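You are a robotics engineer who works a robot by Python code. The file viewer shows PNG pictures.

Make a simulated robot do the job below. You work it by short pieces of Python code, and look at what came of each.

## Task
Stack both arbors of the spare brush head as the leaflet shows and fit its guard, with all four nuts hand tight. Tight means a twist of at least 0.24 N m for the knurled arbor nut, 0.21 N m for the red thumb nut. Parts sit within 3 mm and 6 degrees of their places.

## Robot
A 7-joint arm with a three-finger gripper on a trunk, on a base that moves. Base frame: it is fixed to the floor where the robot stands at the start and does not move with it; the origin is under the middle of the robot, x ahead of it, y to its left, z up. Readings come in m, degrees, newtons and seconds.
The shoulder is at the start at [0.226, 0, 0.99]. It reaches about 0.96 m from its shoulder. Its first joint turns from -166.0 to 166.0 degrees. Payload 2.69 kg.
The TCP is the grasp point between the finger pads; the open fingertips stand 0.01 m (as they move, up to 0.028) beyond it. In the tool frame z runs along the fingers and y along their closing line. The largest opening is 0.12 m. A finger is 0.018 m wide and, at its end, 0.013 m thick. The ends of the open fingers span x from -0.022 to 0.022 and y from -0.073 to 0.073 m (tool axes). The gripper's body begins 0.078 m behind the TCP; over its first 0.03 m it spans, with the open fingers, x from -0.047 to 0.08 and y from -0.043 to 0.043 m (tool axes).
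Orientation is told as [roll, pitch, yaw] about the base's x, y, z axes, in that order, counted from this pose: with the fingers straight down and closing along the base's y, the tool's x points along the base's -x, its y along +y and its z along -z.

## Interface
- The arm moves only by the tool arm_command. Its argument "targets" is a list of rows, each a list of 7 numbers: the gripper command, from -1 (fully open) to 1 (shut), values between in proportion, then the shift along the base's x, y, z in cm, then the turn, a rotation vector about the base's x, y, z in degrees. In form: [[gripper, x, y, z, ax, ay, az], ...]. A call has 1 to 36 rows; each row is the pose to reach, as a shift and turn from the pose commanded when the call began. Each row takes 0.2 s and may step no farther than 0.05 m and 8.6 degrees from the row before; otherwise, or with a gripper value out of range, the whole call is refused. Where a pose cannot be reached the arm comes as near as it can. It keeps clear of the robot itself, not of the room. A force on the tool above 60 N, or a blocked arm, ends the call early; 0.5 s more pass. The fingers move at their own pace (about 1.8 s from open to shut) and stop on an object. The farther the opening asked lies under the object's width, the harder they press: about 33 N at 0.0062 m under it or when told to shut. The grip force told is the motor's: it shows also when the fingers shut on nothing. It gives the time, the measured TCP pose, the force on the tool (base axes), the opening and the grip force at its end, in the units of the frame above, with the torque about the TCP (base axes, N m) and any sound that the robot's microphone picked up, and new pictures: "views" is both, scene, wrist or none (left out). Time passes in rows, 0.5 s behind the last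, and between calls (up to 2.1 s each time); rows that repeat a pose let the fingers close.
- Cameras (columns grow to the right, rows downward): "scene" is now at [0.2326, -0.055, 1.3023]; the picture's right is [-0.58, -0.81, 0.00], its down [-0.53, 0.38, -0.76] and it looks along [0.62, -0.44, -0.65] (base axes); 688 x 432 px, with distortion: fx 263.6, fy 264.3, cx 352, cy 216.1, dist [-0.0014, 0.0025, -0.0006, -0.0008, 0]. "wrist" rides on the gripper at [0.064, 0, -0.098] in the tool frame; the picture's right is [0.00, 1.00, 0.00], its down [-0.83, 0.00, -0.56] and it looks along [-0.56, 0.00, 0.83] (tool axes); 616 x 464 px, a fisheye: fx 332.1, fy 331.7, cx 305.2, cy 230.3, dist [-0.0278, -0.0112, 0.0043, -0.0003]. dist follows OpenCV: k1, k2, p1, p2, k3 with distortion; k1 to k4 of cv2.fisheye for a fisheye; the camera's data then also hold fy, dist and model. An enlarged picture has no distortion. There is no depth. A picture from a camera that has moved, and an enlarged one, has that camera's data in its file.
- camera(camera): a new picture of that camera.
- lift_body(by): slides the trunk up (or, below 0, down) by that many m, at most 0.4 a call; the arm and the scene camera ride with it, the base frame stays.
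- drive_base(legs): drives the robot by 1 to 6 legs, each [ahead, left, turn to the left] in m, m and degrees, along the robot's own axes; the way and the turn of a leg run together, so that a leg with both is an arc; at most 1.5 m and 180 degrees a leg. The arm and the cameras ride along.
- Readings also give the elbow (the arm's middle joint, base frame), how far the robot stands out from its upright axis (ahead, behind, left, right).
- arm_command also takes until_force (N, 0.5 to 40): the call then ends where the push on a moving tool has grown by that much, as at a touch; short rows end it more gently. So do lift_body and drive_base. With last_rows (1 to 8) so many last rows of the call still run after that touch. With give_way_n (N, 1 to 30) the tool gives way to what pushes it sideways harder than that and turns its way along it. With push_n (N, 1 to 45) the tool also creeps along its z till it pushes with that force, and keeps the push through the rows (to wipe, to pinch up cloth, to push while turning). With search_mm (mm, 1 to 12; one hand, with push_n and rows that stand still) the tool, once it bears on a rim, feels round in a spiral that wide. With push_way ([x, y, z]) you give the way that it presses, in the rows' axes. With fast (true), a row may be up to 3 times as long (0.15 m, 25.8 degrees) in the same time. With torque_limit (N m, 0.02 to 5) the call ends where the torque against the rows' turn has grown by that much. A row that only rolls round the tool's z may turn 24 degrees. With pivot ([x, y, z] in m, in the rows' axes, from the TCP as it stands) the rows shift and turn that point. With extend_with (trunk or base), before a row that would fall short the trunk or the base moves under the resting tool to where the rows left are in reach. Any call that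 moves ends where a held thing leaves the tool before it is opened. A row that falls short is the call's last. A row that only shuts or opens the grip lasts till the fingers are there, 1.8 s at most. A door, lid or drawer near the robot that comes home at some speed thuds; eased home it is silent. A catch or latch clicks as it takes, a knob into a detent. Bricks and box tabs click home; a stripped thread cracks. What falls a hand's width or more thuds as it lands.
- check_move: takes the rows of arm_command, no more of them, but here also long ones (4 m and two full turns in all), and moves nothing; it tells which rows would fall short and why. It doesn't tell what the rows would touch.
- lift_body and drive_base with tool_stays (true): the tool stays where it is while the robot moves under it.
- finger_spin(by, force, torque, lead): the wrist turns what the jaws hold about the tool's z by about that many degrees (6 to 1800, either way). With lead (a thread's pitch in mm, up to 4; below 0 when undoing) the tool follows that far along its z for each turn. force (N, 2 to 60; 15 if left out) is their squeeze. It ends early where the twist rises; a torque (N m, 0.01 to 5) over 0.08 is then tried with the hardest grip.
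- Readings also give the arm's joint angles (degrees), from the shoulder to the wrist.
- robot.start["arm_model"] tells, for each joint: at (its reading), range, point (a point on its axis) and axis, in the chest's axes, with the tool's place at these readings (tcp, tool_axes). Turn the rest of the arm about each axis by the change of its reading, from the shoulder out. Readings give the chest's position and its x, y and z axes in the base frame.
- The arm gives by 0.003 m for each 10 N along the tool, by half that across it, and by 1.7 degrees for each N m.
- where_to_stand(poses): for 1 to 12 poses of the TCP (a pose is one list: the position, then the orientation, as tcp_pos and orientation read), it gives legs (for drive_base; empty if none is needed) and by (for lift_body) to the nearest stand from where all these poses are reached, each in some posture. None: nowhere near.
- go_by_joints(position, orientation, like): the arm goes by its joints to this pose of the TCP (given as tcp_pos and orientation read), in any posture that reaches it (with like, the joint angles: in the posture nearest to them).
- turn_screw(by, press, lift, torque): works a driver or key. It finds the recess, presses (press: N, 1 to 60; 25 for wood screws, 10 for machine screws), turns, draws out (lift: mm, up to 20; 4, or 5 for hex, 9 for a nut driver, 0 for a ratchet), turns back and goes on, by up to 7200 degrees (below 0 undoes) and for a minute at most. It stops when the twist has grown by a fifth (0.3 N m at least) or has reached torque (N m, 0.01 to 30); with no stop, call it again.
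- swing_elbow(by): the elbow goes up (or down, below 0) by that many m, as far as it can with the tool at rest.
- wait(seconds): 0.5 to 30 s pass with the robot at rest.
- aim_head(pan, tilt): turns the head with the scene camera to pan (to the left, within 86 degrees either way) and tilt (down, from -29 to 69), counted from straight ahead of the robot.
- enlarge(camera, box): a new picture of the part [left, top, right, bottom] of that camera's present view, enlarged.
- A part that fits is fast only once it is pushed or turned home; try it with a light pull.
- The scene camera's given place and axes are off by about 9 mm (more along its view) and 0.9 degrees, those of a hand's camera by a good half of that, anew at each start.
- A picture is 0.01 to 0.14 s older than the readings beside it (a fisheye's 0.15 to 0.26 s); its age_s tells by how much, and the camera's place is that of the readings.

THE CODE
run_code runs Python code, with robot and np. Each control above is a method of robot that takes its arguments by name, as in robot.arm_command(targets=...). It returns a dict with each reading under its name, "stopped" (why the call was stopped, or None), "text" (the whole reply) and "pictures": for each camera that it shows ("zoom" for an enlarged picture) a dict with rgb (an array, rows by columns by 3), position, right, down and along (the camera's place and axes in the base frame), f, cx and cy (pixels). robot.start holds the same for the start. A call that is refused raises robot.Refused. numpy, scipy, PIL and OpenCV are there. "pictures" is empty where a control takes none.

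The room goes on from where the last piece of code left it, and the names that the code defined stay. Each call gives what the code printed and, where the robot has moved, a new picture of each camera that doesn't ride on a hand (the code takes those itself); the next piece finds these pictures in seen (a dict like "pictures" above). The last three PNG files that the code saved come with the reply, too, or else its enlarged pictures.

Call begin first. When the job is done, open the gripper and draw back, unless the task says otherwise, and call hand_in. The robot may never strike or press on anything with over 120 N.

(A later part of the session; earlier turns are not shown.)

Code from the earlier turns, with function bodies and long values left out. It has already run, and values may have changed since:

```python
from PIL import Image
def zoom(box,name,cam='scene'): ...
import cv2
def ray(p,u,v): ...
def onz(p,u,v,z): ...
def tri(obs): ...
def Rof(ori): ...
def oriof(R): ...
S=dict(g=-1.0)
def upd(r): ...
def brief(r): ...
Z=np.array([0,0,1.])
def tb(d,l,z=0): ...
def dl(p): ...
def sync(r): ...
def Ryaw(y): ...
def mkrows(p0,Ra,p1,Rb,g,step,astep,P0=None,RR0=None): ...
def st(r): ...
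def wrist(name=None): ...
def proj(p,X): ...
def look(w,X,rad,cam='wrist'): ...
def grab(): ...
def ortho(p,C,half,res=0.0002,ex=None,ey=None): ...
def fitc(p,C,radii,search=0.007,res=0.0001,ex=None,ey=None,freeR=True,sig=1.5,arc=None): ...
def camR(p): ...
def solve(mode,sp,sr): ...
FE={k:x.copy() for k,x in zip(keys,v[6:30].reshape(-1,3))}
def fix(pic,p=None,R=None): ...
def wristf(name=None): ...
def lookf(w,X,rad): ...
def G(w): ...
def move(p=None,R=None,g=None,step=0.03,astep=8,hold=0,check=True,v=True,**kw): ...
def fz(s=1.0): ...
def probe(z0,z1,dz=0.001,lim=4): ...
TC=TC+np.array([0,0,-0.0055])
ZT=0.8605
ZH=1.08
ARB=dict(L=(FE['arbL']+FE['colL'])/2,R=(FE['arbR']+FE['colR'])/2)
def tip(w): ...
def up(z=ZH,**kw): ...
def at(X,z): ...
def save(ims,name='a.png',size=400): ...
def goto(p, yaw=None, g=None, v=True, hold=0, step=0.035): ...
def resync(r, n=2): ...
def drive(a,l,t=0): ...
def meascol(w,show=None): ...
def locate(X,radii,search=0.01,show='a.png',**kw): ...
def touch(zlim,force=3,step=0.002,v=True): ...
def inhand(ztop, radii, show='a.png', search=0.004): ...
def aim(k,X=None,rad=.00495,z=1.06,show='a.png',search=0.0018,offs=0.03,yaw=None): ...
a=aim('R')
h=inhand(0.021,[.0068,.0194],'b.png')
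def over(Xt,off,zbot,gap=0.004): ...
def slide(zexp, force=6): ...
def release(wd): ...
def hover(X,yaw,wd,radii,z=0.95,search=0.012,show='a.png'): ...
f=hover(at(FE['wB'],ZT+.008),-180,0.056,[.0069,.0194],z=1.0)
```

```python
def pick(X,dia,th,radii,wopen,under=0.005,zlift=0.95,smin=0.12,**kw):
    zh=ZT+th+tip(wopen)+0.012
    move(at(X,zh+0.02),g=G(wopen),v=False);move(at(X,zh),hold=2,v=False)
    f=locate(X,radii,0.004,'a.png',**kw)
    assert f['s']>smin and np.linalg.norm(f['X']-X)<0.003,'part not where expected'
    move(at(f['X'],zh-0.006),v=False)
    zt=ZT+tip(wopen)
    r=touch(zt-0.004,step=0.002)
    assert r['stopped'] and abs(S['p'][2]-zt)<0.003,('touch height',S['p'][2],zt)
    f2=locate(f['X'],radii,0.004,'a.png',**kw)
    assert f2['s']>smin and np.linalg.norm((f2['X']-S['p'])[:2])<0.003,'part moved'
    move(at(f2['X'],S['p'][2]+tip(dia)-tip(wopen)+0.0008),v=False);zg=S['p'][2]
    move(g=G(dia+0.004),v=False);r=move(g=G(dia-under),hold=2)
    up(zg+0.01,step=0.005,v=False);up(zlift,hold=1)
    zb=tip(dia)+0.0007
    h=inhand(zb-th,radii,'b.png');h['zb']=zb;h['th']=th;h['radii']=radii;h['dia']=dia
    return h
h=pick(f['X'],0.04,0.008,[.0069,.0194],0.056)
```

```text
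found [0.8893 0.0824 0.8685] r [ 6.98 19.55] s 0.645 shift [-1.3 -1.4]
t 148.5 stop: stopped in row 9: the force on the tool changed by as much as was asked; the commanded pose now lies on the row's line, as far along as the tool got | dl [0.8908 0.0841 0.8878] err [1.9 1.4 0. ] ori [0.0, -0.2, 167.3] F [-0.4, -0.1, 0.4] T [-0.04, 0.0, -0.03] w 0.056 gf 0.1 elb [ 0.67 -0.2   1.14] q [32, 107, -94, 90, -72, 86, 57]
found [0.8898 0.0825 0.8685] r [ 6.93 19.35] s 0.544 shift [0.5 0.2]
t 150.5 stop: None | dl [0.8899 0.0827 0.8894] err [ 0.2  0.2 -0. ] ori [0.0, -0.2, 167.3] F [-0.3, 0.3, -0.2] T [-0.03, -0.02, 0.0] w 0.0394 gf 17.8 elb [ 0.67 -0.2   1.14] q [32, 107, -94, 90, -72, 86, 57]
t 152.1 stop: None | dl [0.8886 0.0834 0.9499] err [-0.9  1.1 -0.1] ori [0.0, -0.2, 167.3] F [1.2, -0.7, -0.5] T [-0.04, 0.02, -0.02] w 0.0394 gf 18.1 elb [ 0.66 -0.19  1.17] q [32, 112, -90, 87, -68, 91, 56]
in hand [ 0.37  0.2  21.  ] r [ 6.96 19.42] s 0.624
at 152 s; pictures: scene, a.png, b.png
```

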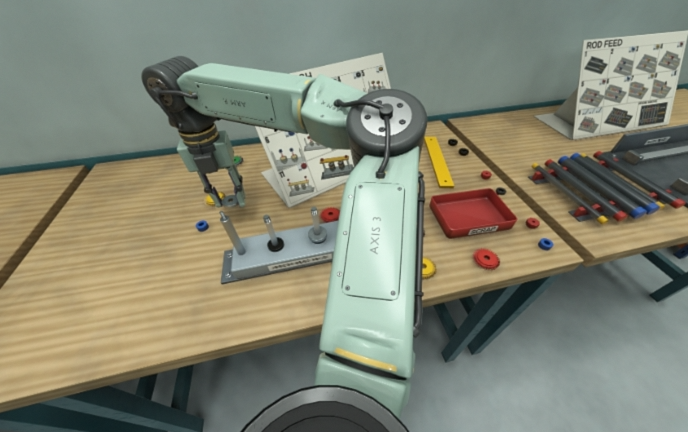

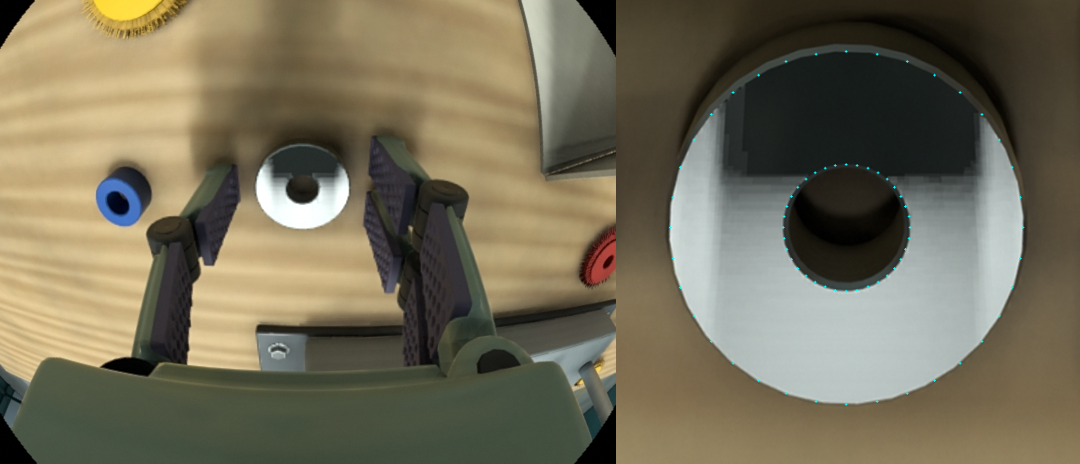

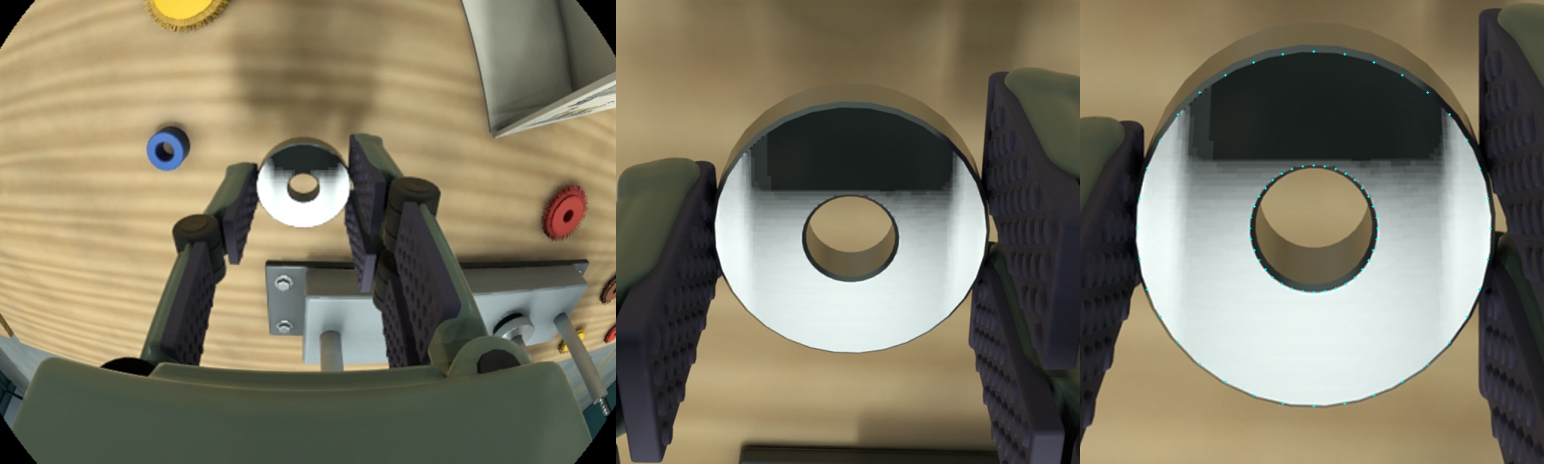

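```python
TOP=dict(R=0.9154,L=0.9074)
def enter(k,h):
    a=aim(k);assert a['s']>0.08
    h1=inhand(h['zb']-h['th'],h['radii'],None);assert np.linalg.norm(h1['off']-h['off'])<0.0008,'part shifted in hand'
    Xt=a['X']*0.75+ARB[k]*0.25
    over(Xt,h1['off'],h['zb'])
    ze=ARB[k][2]+h['zb']
    r=touch(ze-0.012,force=5,step=0.0015)
    depth=ze-S['p'][2];print('entered mm',round(depth*1000,1))
    return depth
def seat(k,h):
    slide(TOP[k]+h['zb'])
    err=S['p'][2]-(TOP[k]+h['zb'])
    inhand(h['zb']-h['th'],h['radii'],'b.png')
    return err
d=enter('L',h)
if d>0.004: print(seat('L',h))
```

```text
t 157.2 stop: None | dl [0.751  0.0247 1.0605] err [0.1 0.3 0.5] ori [-0.1, -0.1, 75.8] F [-0.6, -0.9, -0.8] T [0.01, 0.0, -0.02] w 0.0394 gf 18.2 elb [ 0.57 -0.28  1.21] q [53, 118, -68, 108, -56, 100, 156]
tip [ 0.7493 -0.007   0.9881] shift [-0.69 -1.45] s 0.321
in hand [ 0.34  0.21 21.  ] r [ 6.97 19.38] s 0.49
t 161.6 stop: None | dl [ 0.7501 -0.0049  1.0043] err [ 0.7  1.3 -0.8] ori [-0.1, -0.1, 75.8] F [-0.4, 0.9, -0.8] T [-0.02, 0.02, -0.02] w 0.0394 gf 18.2 elb [ 0.56 -0.31  1.18] q [58, 113, -71, 115, -61, 96, 154]
entered mm 12.0
t 164.5 stop: None | dl [ 0.7508 -0.006   0.9408] err [ 1.1  0.1 -0.6] ori [-0.1, -0.1, 75.9] F [-0.4, -0.1, 0.1] T [0.03, -0.05, -0.01] w 0.0394 gf 18.0 elb [ 0.56 -0.32  1.16] q [58, 109, -78, 120, -67, 90, 156]
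t 166.6 stop: stopped in row 8: the force on the tool changed by as much as was asked; the commanded pose now lies on the row's line, as far along as the tool got | dl [ 0.75   -0.0065  0.9357] err [ 0.2 -0.2  0. ] ori [-0.1, -0.1, 75.8] F [-0.8, -0.3, 0.6] T [0.01, -0.02, -0.02] w 0.0394 gf 18.5 elb [ 0.57 -0.32  1.15] q [58, 108, -78, 120, -68, 91, 156]
seat z 0.9357 expected 0.9364 F (array([-0.1, -0.2, -0.3]), array([0.03, 0.01, 0.  ]))
in hand [ 0.3  0.2 21. ] r [ 6.98 19.41] s 0.392
-0.0007000000000000339
at 167 s; pictures: scene, a.png, b.png
```

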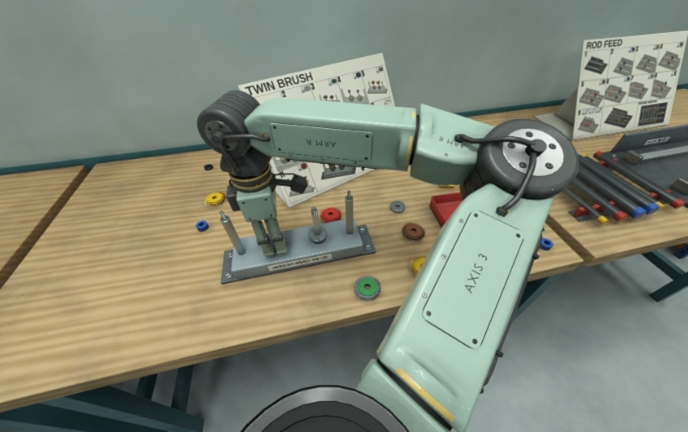

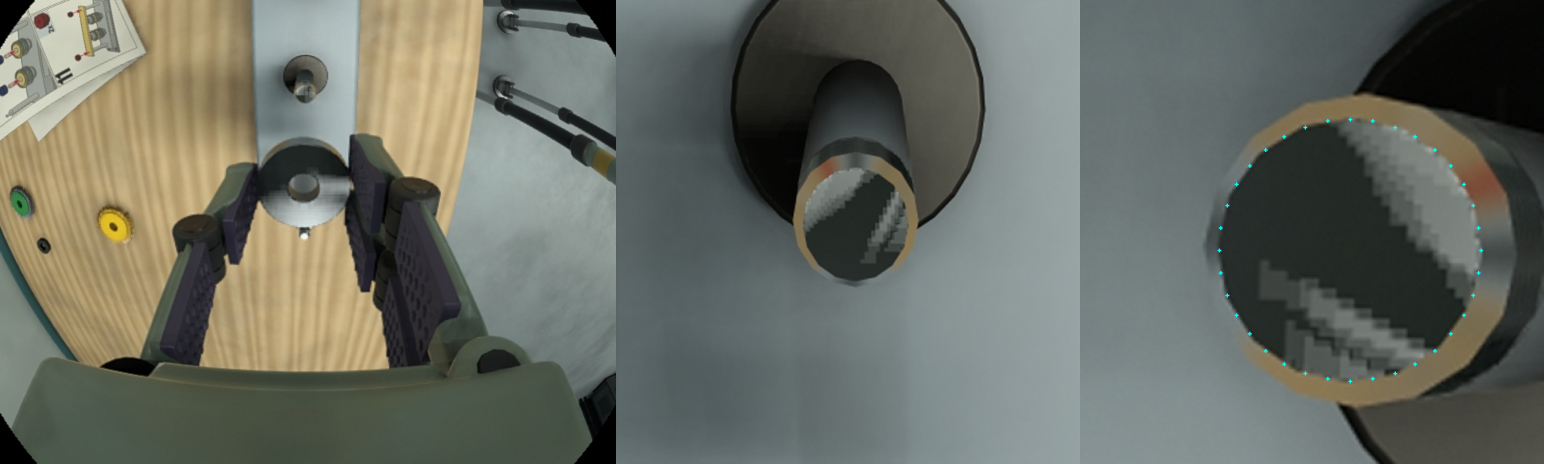

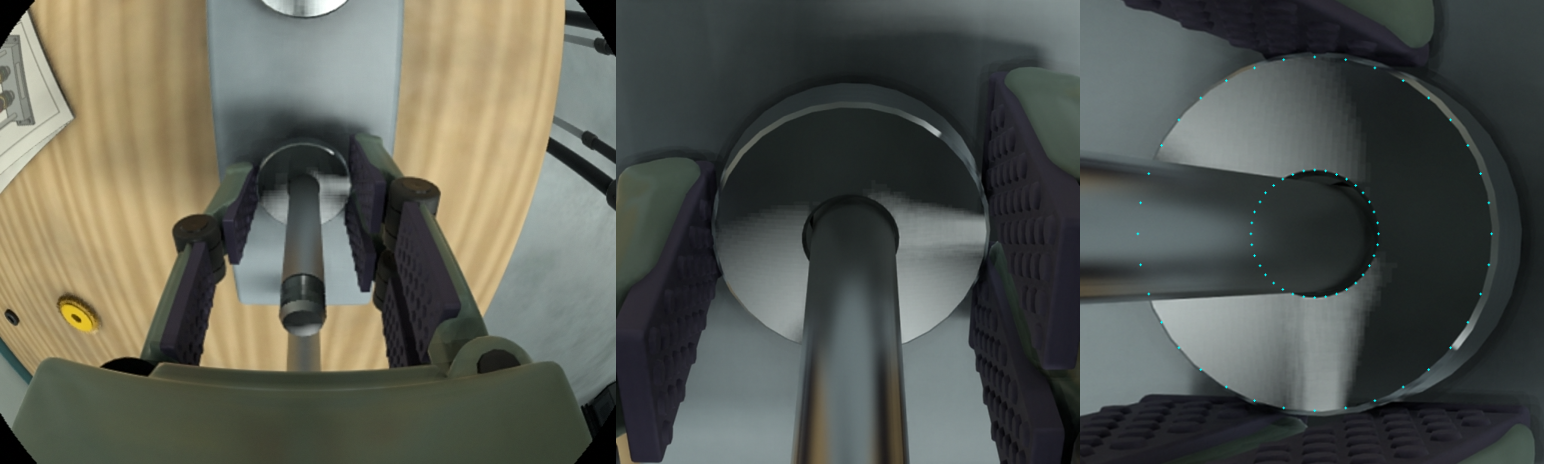

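```python
release(0.054);TOP['L']=0.9154
ARB['L'][:2]=tb(0.7497,-0.0064)[:2];ARB['R'][:2]=tb(0.747,-0.0958)[:2]
def tri2(fs):
    obs=[(f['z'],*proj(f['z'],f['X'])[0]) for f in fs];x,e=tri(obs);print('tri',dl(x),'top above table',round((x[2]-ZT)*1000,2),e*1000);return x
X=at(FE['grnF'],ZT+.008)
f1=hover(X,-90,0.072,[.0063,.0194],z=0.93,search=0.005)
move(S['p']+tb(0,0.07,0.0),hold=2);f2=locate(X,[.0063,.0194],0.005,'b.png')
move(S['p']+tb(0,-0.12,0.0),hold=2);f3=locate(X,[.0063,.0194],0.005,None)
X=tri2([f1,f2,f3]);save([f1['z']['rgb'],f2['z']['rgb']],'c.png',600)
```

```text
t 170.4 stop: None | dl [ 0.7489 -0.0042  1.0817] err [-0.4  2.2  1.7] ori [-0.1, -0.2, 75.9] F [-0.3, -0.2, -0.2] T [0.06, 0.02, -0.02] w 0.0537 gf 0.1 elb [ 0.55 -0.29  1.21] q [57, 118, -65, 107, -55, 103, 152]
t 177.6 stop: None | dl [ 0.6232 -0.1676  0.9308] err [0.3 1.5 0.8] ori [-0.1, -0.1, -102.7] F [-0.5, -0.2, -0.3] T [0.0, -0.01, 0.01] w 0.0715 gf 0.1 elb [ 0.36 -0.4   1.1 ] q [95, 99, -68, 138, -67, 98, -43]
found [ 0.6227 -0.1694  0.8685] r [ 6.34 19.69] s 0.32 shift [-0.5 -0.2]
t 178.8 stop: None | dl [ 0.6232 -0.098   0.9307] err [0.2 1.1 0.7] ori [-0.1, -0.1, -102.7] F [-0.3, 0.8, 0.6] T [0.0, 0.0, -0.03] w 0.0715 gf 0.2 elb [ 0.41 -0.39  1.13] q [86, 104, -67, 142, -63, 92, -30]
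found [ 0.6237 -0.1685  0.8685] r [ 6.34 19.54] s 0.375 shift [0.5 0.7]
t 180.2 stop: None | dl [ 0.6241 -0.2186  0.9301] err [1.  0.3 0.1] ori [-0.1, 0.0, -102.7] F [0.4, 0.1, 0.2] T [0.0, 0.04, 0.02] w 0.0715 gf 0.1 elb [ 0.32 -0.4   1.11] q [102, 100, -70, 135, -68, 96, -54]
found [ 0.6229 -0.1697  0.8685] r [ 6.41 19.28] s 0.411 shift [-0.3 -0.5]
tri [ 0.6231 -0.1699  0.8668] top above table 6.32 [0.4094 0.6248 0.2311]
at 180 s; pictures: scene, a.png, b.png, c.png
```

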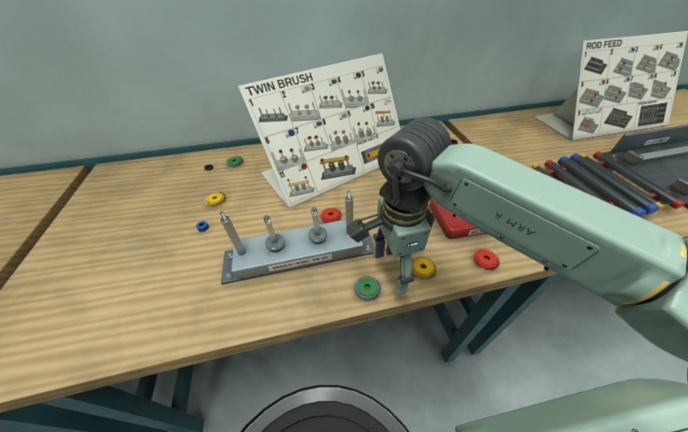

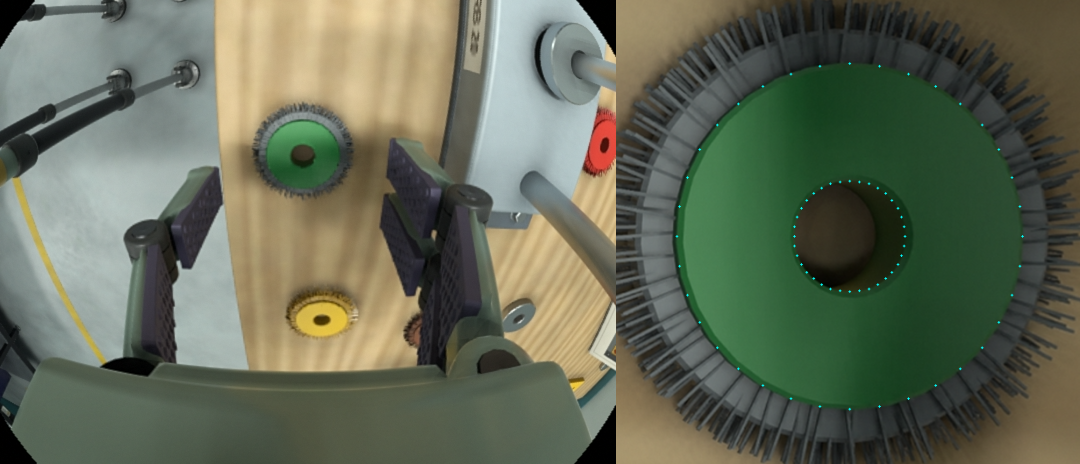

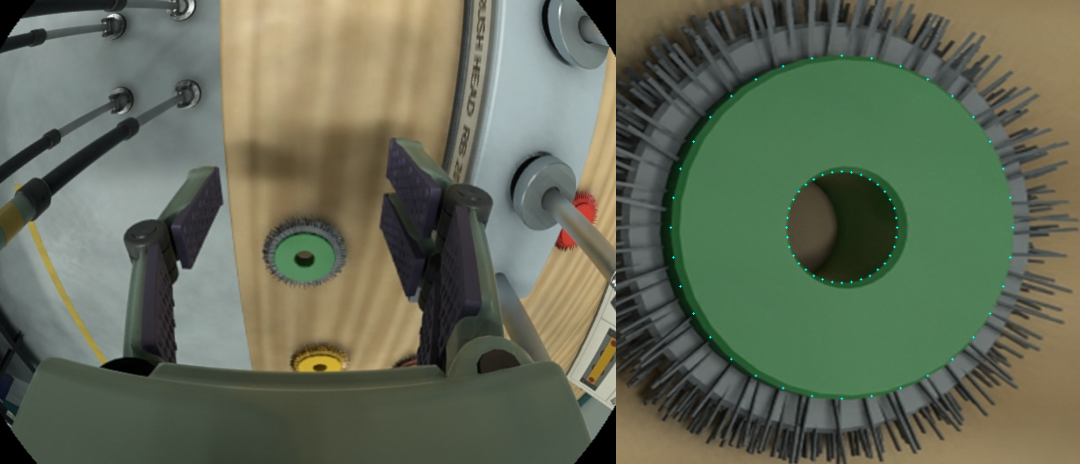

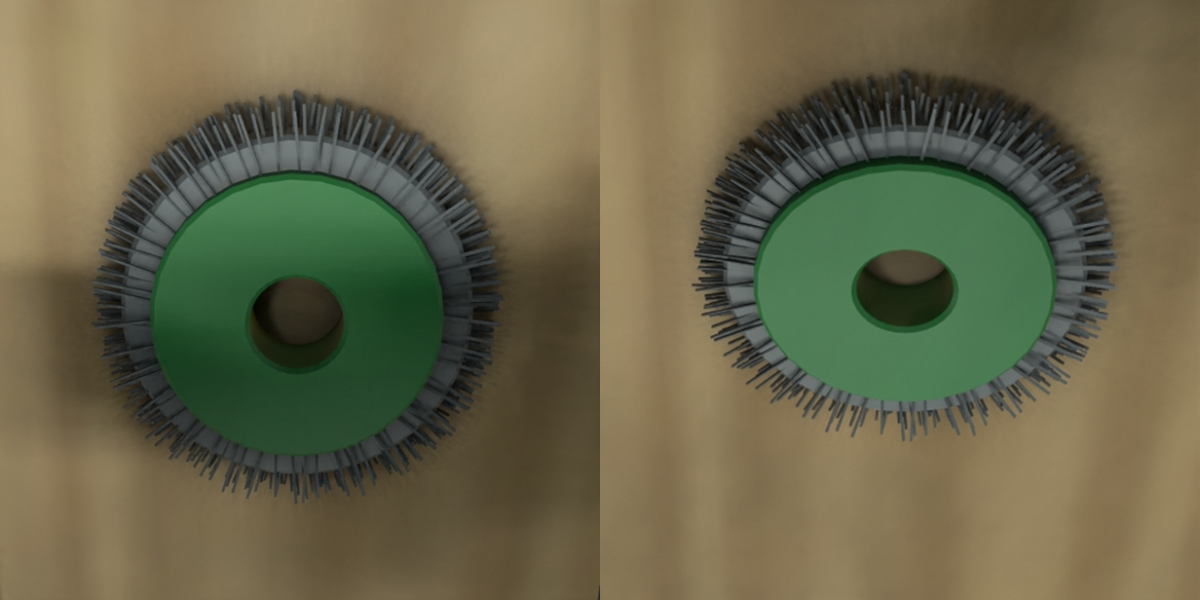

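```python
BR=[.0069,.0190]
X=at(X,ZT+.008)
h=pick(X,0.053,0.008,BR,0.072,under=0.006,freeR=False)
```

```text
found [ 0.623  -0.1689  0.8685] r [ 6.9 19. ] s 0.294 shift [-0.1  1. ]
t 184.7 stop: stopped in row 9: the force on the tool changed by as much as was asked; the commanded pose now lies on the row's line, as far along as the tool got | dl [ 0.6236 -0.1688  0.8853] err [ 0.7 -0.1  0. ] ori [-0.1, 0.1, -102.6] F [-0.4, -1.3, 0.9] T [0.01, -0.02, 0.04] w 0.0715 gf 0.0 elb [ 0.35 -0.4   1.11] q [97, 100, -76, 141, -72, 91, -44]
found [ 0.6228 -0.1698  0.8685] r [ 6.9 19. ] s 0.297 shift [-0.1 -0.9]
t 187.2 stop: None | dl [ 0.6226 -0.1682  0.8886] err [ 0.1  1.6 -0.6] ori [-0.2, 0.1, -102.6] F [0.4, -0.8, 0.7] T [0.0, -0.03, 0.01] w 0.0551 gf 31.7 elb [ 0.35 -0.4   1.11] q [97, 100, -75, 141, -72, 91, -44]
t 188.9 stop: None | dl [ 0.6249 -0.1704  0.9498] err [ 1.9 -1.  -0.2] ori [-0.2, 0.2, -102.6] F [0.1, -1.0, -1.5] T [0.02, 0.03, 0.03] w 0.0551 gf 32.3 elb [ 0.35 -0.4   1.13] q [97, 104, -66, 137, -63, 96, -45]
in hand [ 0.62  0.43 20.35] r [ 6.97 19.12] s 0.376
at 189 s; pictures: scene, a.png, b.png
```

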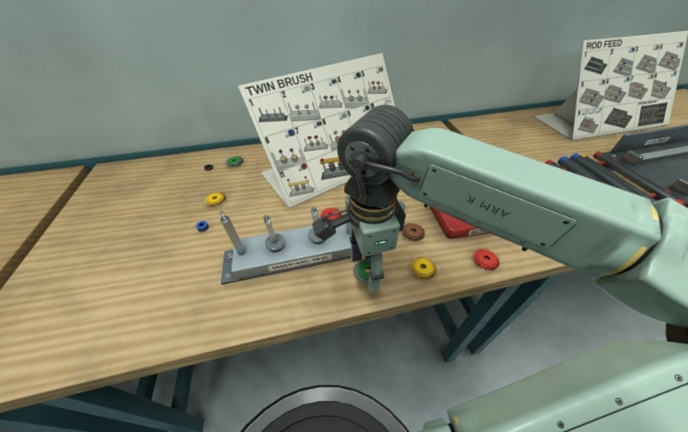

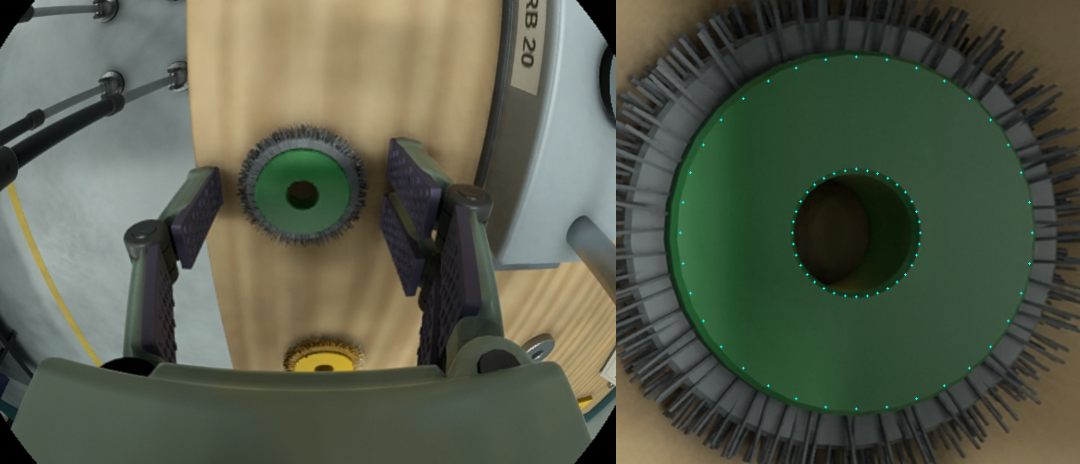

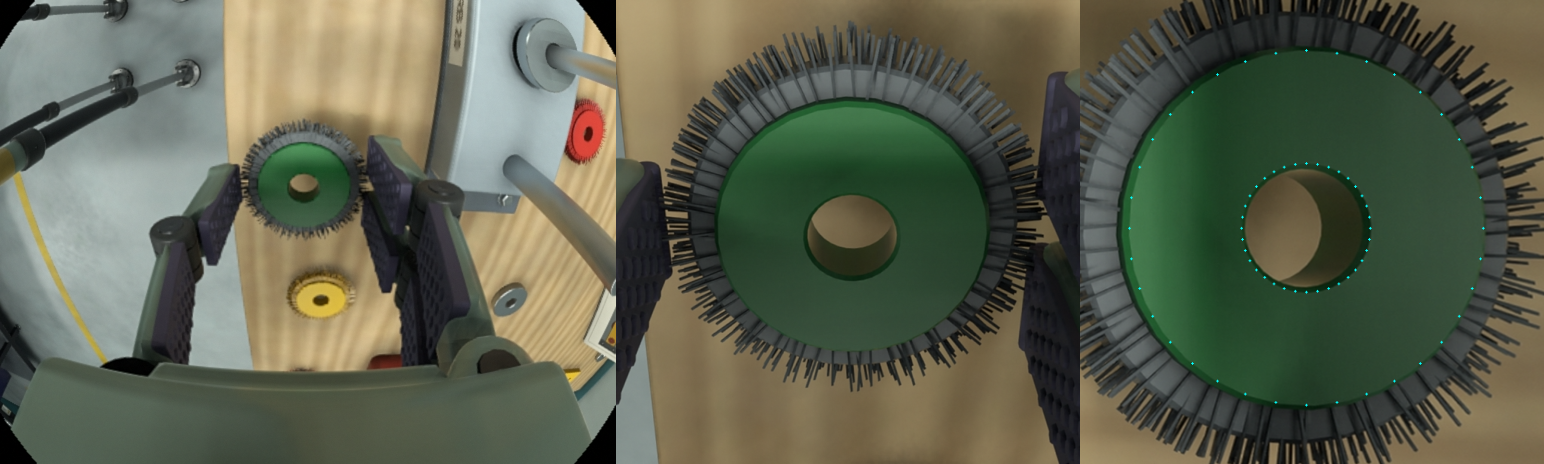

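```python
def place(k,h,wrel):
    d=enter(k,h)
    assert d>0.004,'did not enter'
    err=seat(k,h);print('seat err mm',round(err*1000,1))
    assert abs(err)<0.0022,'not seated'
    release(wrel);TOP[k]+=h['th'];print('TOP',TOP)
    wristf('c.png')
place('R',h,0.070)
```

```text
t 192.3 stop: None | dl [ 0.7455 -0.1243  1.0599] err [-0.3  1.6 -0.1] ori [-0.1, -0.1, -104.1] F [0.0, 0.4, -0.4] T [0.04, -0.04, -0.02] w 0.0551 gf 32.1 elb [ 0.48 -0.35  1.19] q [73, 113, -64, 109, -59, 104, -43]
tip [ 0.7468 -0.0963  0.9881] shift [-0.16 -0.5 ] s 0.4
in hand [ 0.4   0.34 20.35] r [ 6.79 19.19] s 0.335
t 196.5 stop: None | dl [ 0.7466 -0.0953  1.0035] err [ 0.3  1.2 -1. ] ori [-0.1, -0.1, -104.1] F [0.8, 0.2, -1.0] T [-0.01, -0.03, 0.03] w 0.0551 gf 32.6 elb [ 0.5  -0.35  1.17] q [70, 111, -70, 115, -62, 98, -38]
entered mm 12.0
t 199.3 stop: None | dl [ 0.747  -0.0971  0.9479] err [ 0.3 -0.6 -0.9] ori [-0.2, -0.1, -104.0] F [0.3, 0.2, 0.4] T [0.02, -0.01, -0.02] w 0.0551 gf 32.1 elb [ 0.5  -0.36  1.15] q [71, 108, -76, 120, -68, 93, -36]
t 200.9 stop: stopped in row 5: the force on the tool changed by as much as was asked; the commanded pose now lies on the row's line, as far along as the tool got | dl [ 0.7473 -0.0961  0.9475] err [0.8 0.3 0. ] ori [-0.1, -0.1, -104.1] F [0.8, 0.9, -0.1] T [0.0, 0.02, 0.02] w 0.0551 gf 31.2 elb [ 0.5  -0.36  1.15] q [71, 108, -76, 120, -68, 93, -36]
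 mean F [ 0.5 -0.7 -0.7]
t 203.1 stop: stopped in row 3: the force on the tool changed by as much as was asked; the commanded pose now lies on the row's line, as far along as the tool got | dl [ 0.7472 -0.096   0.9475] err [0.8 0.5 0. ] ori [-0.1, -0.1, -104.1] F [-0.4, -0.1, 0.5] T [-0.02, 0.0, 0.0] w 0.0551 gf 32.4 elb [ 0.5  -0.36  1.15] q [71, 108, -76, 120, -68, 93, -36]
 mean F [ 0.5  1.2 -0.3]
t 205.4 stop: stopped in row 3: the force on the tool changed by as much as was asked; the commanded pose now lies on the row's line, as far along as the tool got | dl [ 0.7474 -0.0961  0.9475] err [0.8 0.2 0. ] ori [-0.1, -0.1, -104.1] F [-0.2, -0.5, 0.2] T [0.01, -0.02, 0.0] w 0.0551 gf 31.6 elb [ 0.5  -0.36  1.15] q [71, 108, -76, 120, -68, 93, -36]
 mean F [0.8 0.2 1.2]
t 207.6 stop: stopped in row 3: the force on the tool changed by as much as was asked; the commanded pose now lies on the row's line, as far along as the tool got | dl [ 0.7477 -0.0961  0.9475] err [1.  0.1 0. ] ori [-0.1, -0.1, -104.1] F [-0.2, -0.8, 0.0] T [-0.02, 0.0, -0.02] w 0.0551 gf 31.9 elb [ 0.5  -0.36  1.15] q [71, 108, -76, 120, -68, 93, -36]
 mean F [-0.1  0.3 -0.4]
t 209.9 stop: stopped in row 3: the force on the tool changed by as much as was asked; the commanded pose now lies on the row's line, as far along as the tool got | dl [ 0.7476 -0.0961  0.9475] err [0.9 0.1 0. ] ori [-0.1, -0.1, -104.1] F [-0.3, -0.4, 0.6] T [0.0, -0.01, -0.02] w 0.0551 gf 31.6 elb [ 0.5  -0.36  1.15] q [71, 108, -76, 120, -68, 93, -36]
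 mean F [-0.8 -0.5 -0.1]
t 212.2 stop: stopped in row 3: the force on the tool changed by as much as was asked; the commanded pose now lies on the row's line, as far along as the tool got | dl [ 0.7476 -0.0961  0.9475] err [1.  0.1 0. ] ori [-0.1, -0.1, -104.1] F [-0.4, 0.7, -0.6] T [-0.02, 0.01, 0.0] w 0.0551 gf 32.2 elb [ 0.5  -0.36  1.15] q [71, 108, -76, 120, -68, 93, -36]
 mean F [-0.1 -0.4 -0.1]
t 214.5 stop: stopped in row 4: the force on the tool changed by as much as was asked; the commanded pose now lies on the row's line, as far along as the tool got | dl [ 0.7476 -0.096   0.9475] err [1.  0.3 0. ] ori [-0.1, -0.1, -104.1] F [0.1, -0.8, 0.5] T [0.04, -0.03, 0.01] w 0.0551 gf 32.5 elb [ 0.5  -0.36  1.15] q [71, 108, -76, 120, -68, 93, -36]
 mean F [ 0.3 -0.9 -0.1]
seat z 0.9475 expected 0.9437 F (array([-0.4,  0.1,  0.2]), array([ 0.02,  0.02, -0.01]))
in hand [ 0.55  0.43 20.35] r [ 6.98 19.11] s 0.255
seat err mm 3.8
Traceback (most recent call last):
  File "code36", line 8, in <module>
    place('R',h,0.070)
    ~~~~~^^^^^^^^^^^^^
  File "code36", line 5, in place
    assert abs(err)<0.0022,'not seated'
           ^^^^^^^^^^^^^^^
AssertionError: not seated
at 216 s; pictures: scene, a.png, b.png
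```

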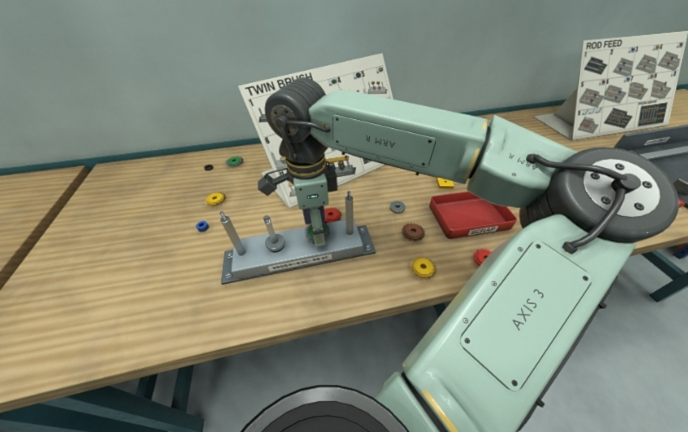

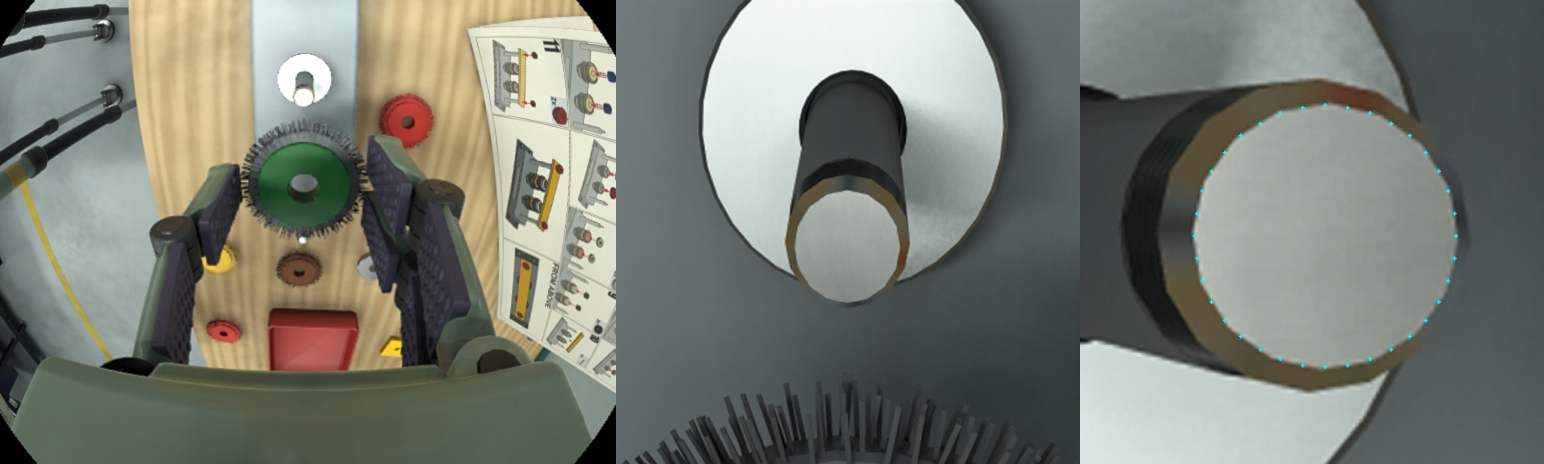

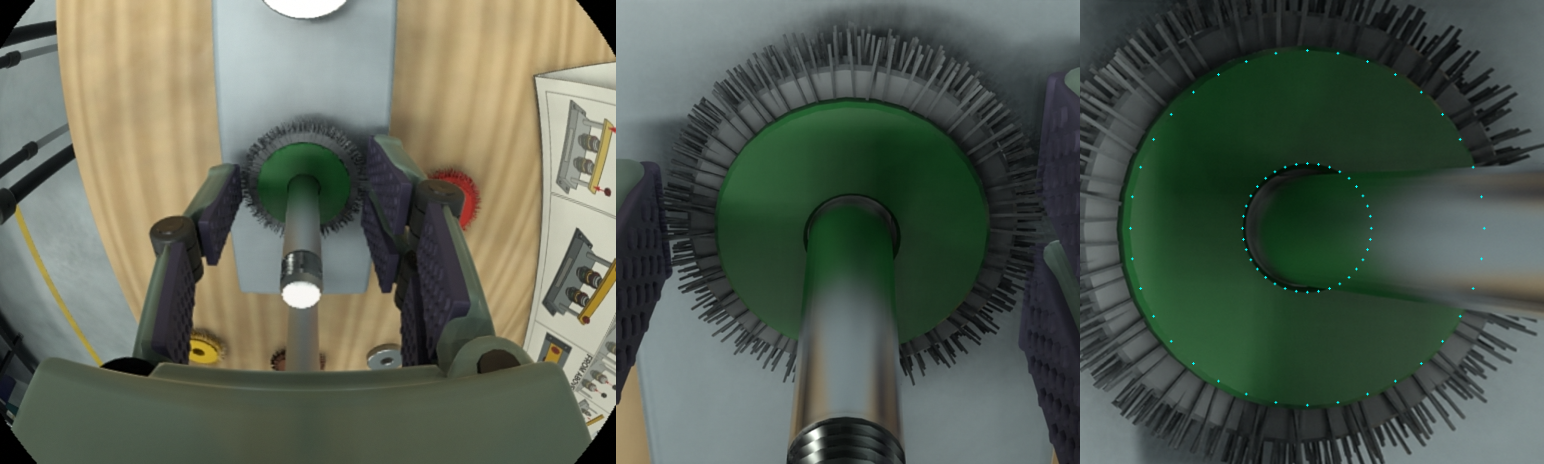

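```python
zoom([255,205,375,275],'a.png');zoom([295,215,345,260],'b.png');
print(S['p'],S['r']['text'])
```

```text
[ 0.7076 -0.2572  0.9475] time_s: 215.5
tcp_pos: [0.7086, -0.2568, 0.9475]
orientation: [-0.2, -0.1, -104.1]
force: [-0.7, 0.4, -0.5]
wrist_torque: [-0.01, -0.02, 0.0]
width: 0.0551
grip_force: 32.1
joint angles: [70.6, 107.6, -75.8, 120.1, -67.8, 93.1, -36.2]
elbow: [0.4105, -0.4591, 1.1494]
joints allow a turn about the tool's z of: [70.0, -140.0]
trunk travel left (down, up): [-0.611, 0.003]
robot x, y, heading: [0.117, -0.0714, -12.5]
stands out: [0.668, 0.306, 0.306, 0.383]
chest position: [0.2399, -0.105, 1.0335]
chest axes: [[0.976, -0.2176, 0.0], [0.2176, 0.976, 0.0], [0.0, 0.0, 1.0]]
head pan, tilt: [-15.1, 44.9]
at 216 s; pictures: a.png, b.png
```

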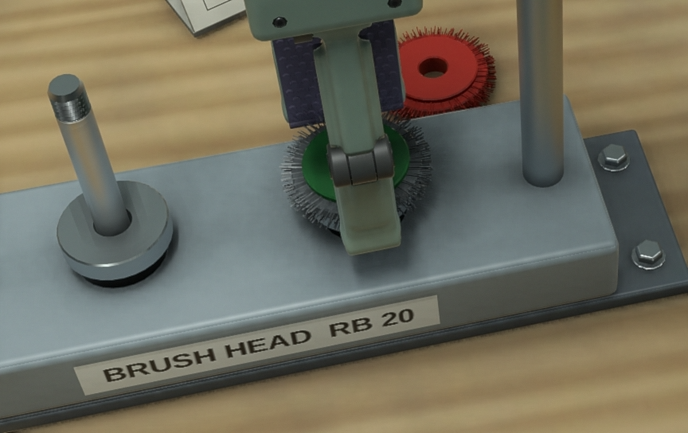

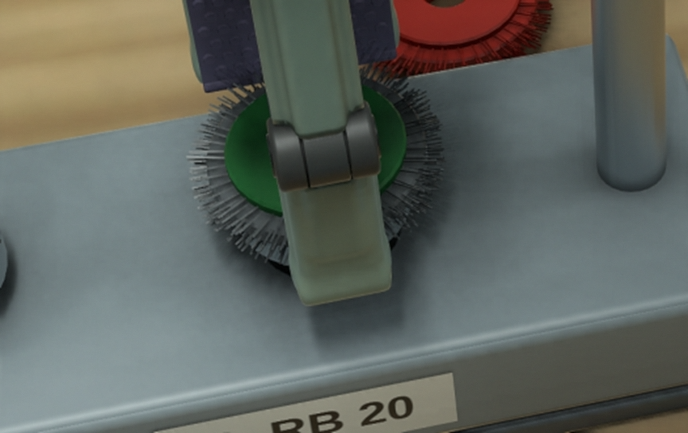

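```python
move(g=G(0.07),hold=2);h2=inhand(0.02035,BR,'a.png')
release(0.07)
def sideview(d=0.63,z=0.97,l=-0.05,show='b.png'):
    goto(tb(d,l,ZH),0,g=-1,v=False);up(z,hold=2)
    w=wristf();out=[]
    for k in 'LR':
        C=at(ARB[k],0.945);zz=lookf(w,C,0.055)
        u=(C-w['position'])*[1,1,0];u/=np.linalg.norm(u);ey=np.cross(Z,u)
        out.append(zz)
    Image.fromarray(np.hstack([o['rgb'][::-1,::-1] for o in out])).save(show)
    return w,out
w,out=sideview()
```

```text
t 217.5 stop: None | dl [ 0.7476 -0.096   0.9475] err [1.  0.4 0. ] ori [0.0, -0.2, -104.6] F [0.5, -0.2, 0.3] T [0.02, -0.02, 0.01] w 0.07 gf 0.0 elb [ 0.5  -0.36  1.15] q [71, 108, -76, 120, -68, 93, -36]
in hand [ 0.58  0.4  20.35] r [ 6.96 19.11] s 0.253
t 220.1 stop: None | dl [ 0.7474 -0.0956  1.0796] err [ 1.   0.9 -0.4] ori [0.0, -0.2, -104.5] F [-0.7, -0.4, 0.5] T [-0.04, 0.0, -0.01] w 0.07 gf 0.0 elb [ 0.5  -0.34  1.2 ] q [69, 116, -64, 107, -56, 105, -39]
t 224.2 stop: None | dl [ 0.6306 -0.0486  0.9687] err [ 0.9  1.2 -1.3] ori [0.0, 0.1, -12.6] F [0.3, 0.4, -0.2] T [0.0, -0.01, -0.01] w 0.1191 gf 0.0 elb [ 0.49 -0.37  1.13] q [73, 102, -61, 138, -59, 99, -109]
at 224 s; pictures: scene, a.png, b.png
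```

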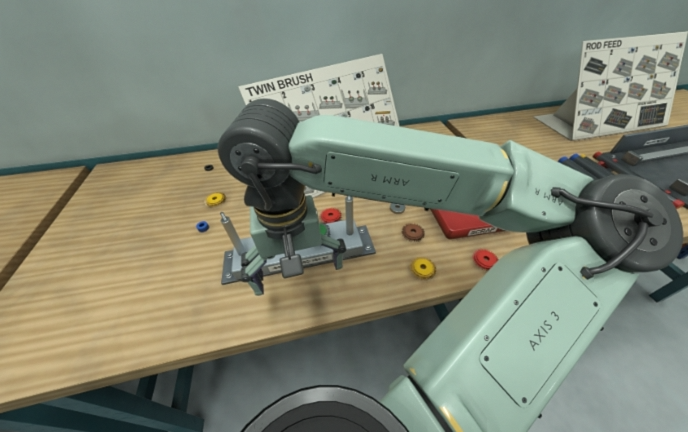

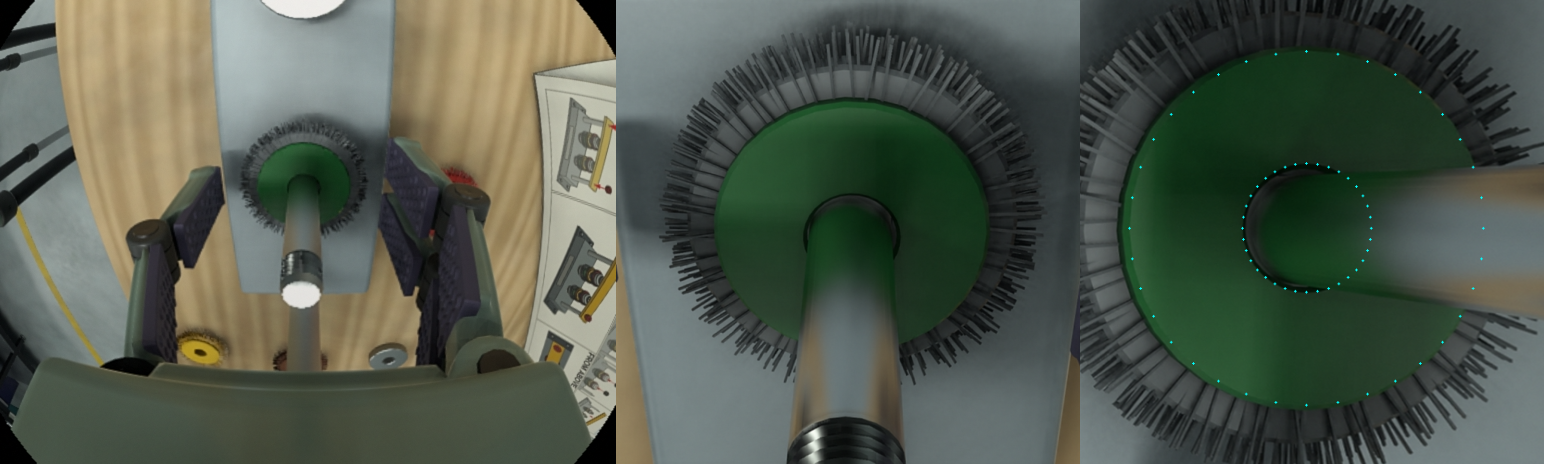

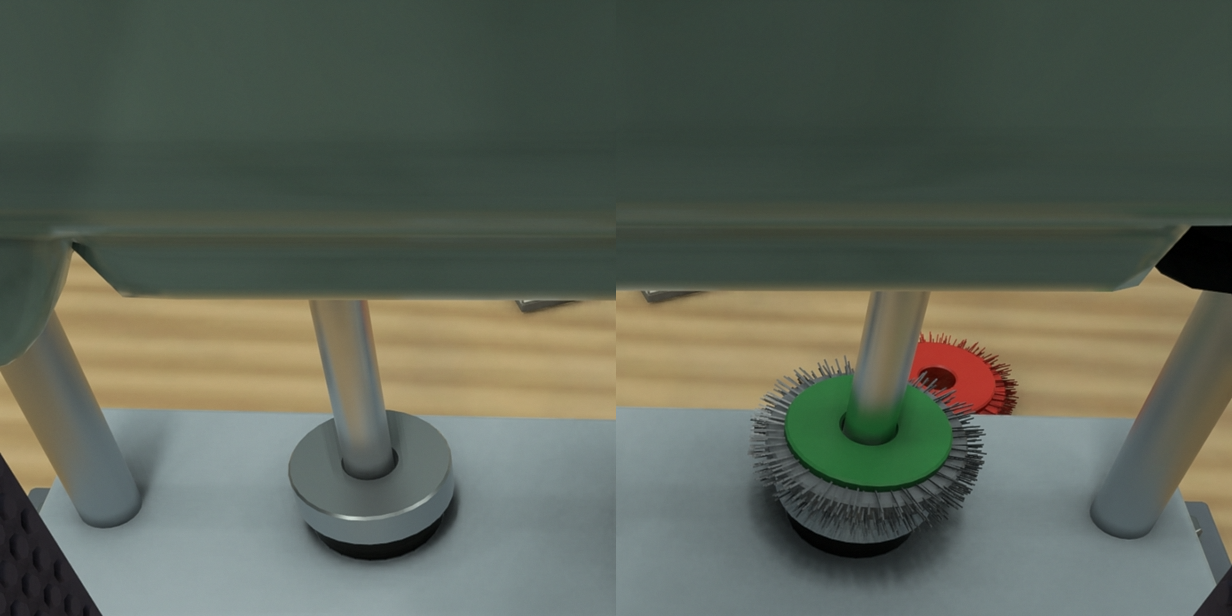

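```python
def height(pic,k,z0,radii,search=0.008,**kw):
    C=at(ARB[k],z0);f=fitc(pic,C,radii,search=search,**kw)
    o=pic['position'];d=f['X']-o;s=((C-o)[:2]@d[:2])/(d[:2]@d[:2]);X=o+s*d
    print(k,'z',round(X[2],4),'lateral',(np.linalg.norm((X-C)[:2])*1000).round(2),'r',(f['r']*1000*s).round(2),'s',round(f['s'],3));return f
fa=height(out[0],'L',0.9154,[.0194]);fb=height(out[1],'R',0.9234,[.019]);
fc=height(out[0],'L',0.9154,[.0069],search=0.006)
def vort(pic,k,z0,half=0.035):
    C=at(ARB[k],z0);u=(C-pic['position'])*[1,1,0];u/=np.linalg.norm(u);return C,u
save([fa['vis'],fb['vis'],fc['vis']],'a.png',500)
# draw model circles
def draw(pic,k,circ):
    im=pic['rgb'].copy();th=np.linspace(0,2*np.pi,90)
    for z_,r_,col in circ:
        uv=proj(pic,at(ARB[k],z_)+r_*np.stack([np.cos(th),np.sin(th),0*th],1))
        for u_,v_ in uv: cv2.circle(im,(int(round(u_)),int(round(v_))),0,col,-1)
    return im[::-1,::-1]
w=wristf();zL=lookf(w,at(ARB['L'],0.912),0.03);zR=lookf(w,at(ARB['R'],0.915),0.03)
save([draw(zL,'L',[(0.9154,.0194,(255,0,0)),(0.9074,.02,(0,255,0))]),draw(zR,'R',[(0.9234,.019,(255,0,0)),(0.9074,.02,(0,255,0))])],'b.png',800)
```

```text
L z 0.9093 lateral 0.92 r [19.98] s 0.255
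R z 0.925 lateral 1.34 r [18.81] s 0.172
L z 0.918 lateral 0.89 r [6.95] s 0.289
at 224 s; pictures: a.png, b.png
```

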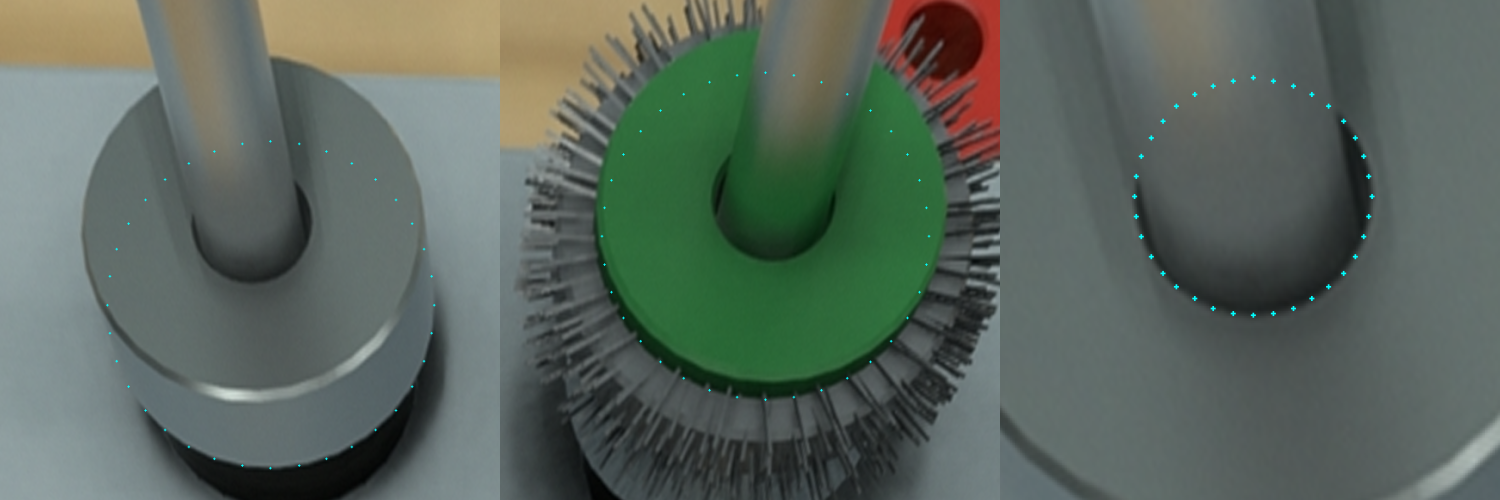

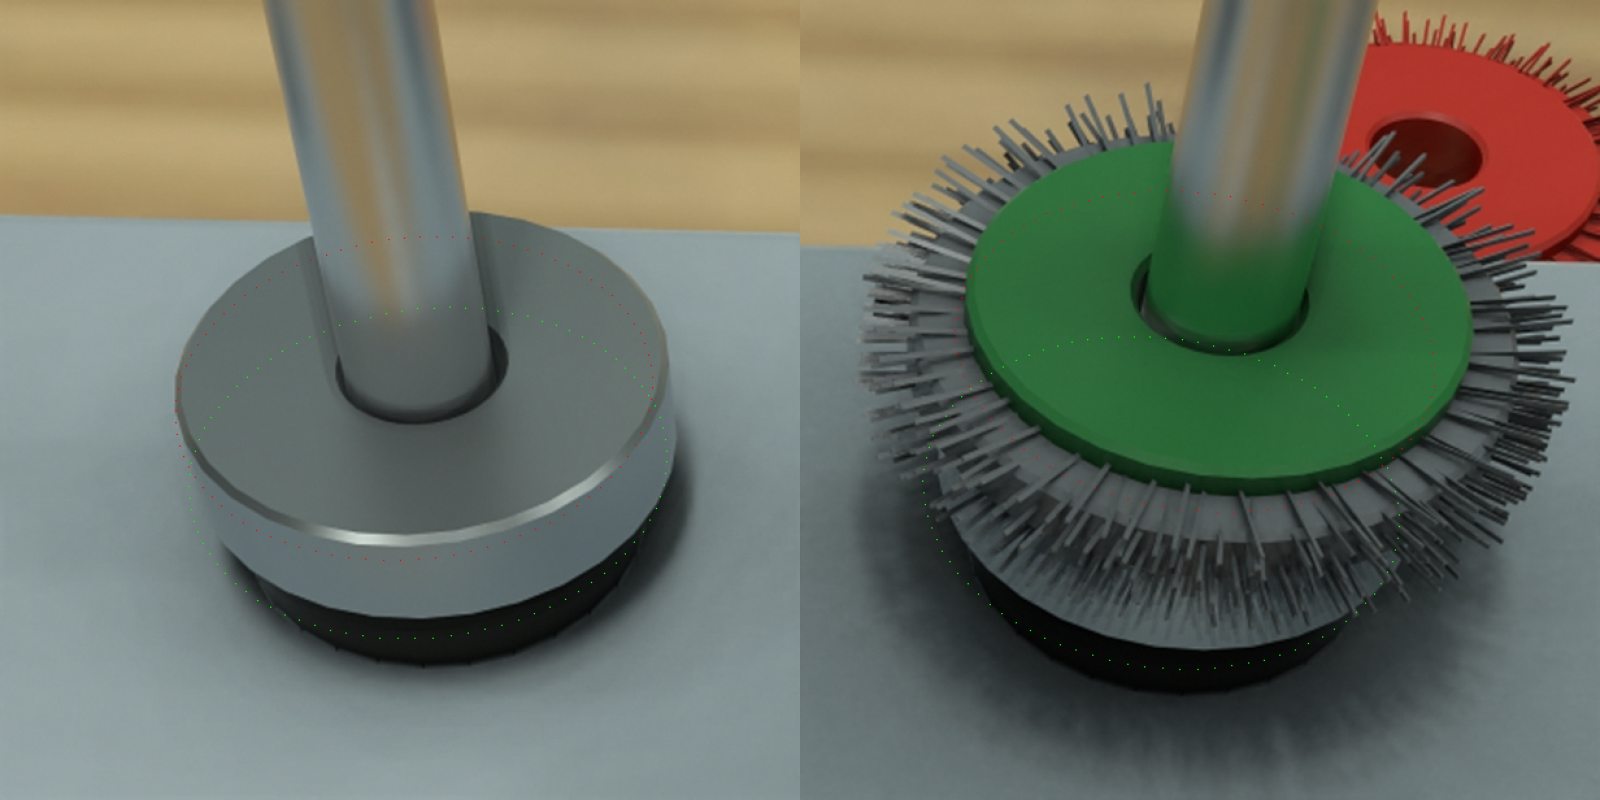

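```python
TC=TC+np.array([0,0,-0.0015])
for k in FE: FE[k][2]+=0.0015
for k in ARB: ARB[k][2]=0.9896
TOP=dict(L=0.9184,R=0.9285)
def slide(zexp,force=6):
    last=None
    for i in range(8):
        if S['p'][2]>zexp+0.007: r=touch(zexp+0.005,force=force,step=0.005,v=False)
        else: r=touch(zexp-0.004,force=force-1,step=0.001,v=False)
        if r['stopped']:
            print(' stop at',round(S['p'][2],4),r['force'])
            if S['p'][2]<zexp+0.0015: break
            if last is not None and abs(last-S['p'][2])<0.0007: break
            last=S['p'][2]
        elif S['p'][2]<zexp-0.003: break
    print('seat z',round(S['p'][2],4),'expected',round(zexp,4))
up(v=False)
goto(tb(0.95,0.15,ZH),-60,g=-1,hold=2)
w=wristf('a.png')
goto(tb(0.95,0.15,ZH),0,hold=2)
w=wristf('b.png')
```

```text
t 228.2 stop: None | dl [0.9497 0.1493 1.0806] err [-0.4 -0.7  0.6] ori [-0.2, 0.4, -72.7] F [0.8, -1.0, 0.2] T [0.01, -0.02, 0.01] w 0.1191 gf 0.1 elb [ 0.68 -0.06  1.2 ] q [8, 117, -91, 47, -68, 107, -77]
t 230.2 stop: None | dl [0.9508 0.1503 1.0795] err [ 0.9  0.1 -0.5] ori [-0.1, -0.1, -12.4] F [0.1, -0.5, 0.2] T [-0.05, 0.0, -0.02] w 0.1191 gf 0.0 elb [ 0.68 -0.06  1.19] q [8, 115, -87, 48, -73, 109, -137]
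at 230 s; pictures: scene, a.png, b.png
```

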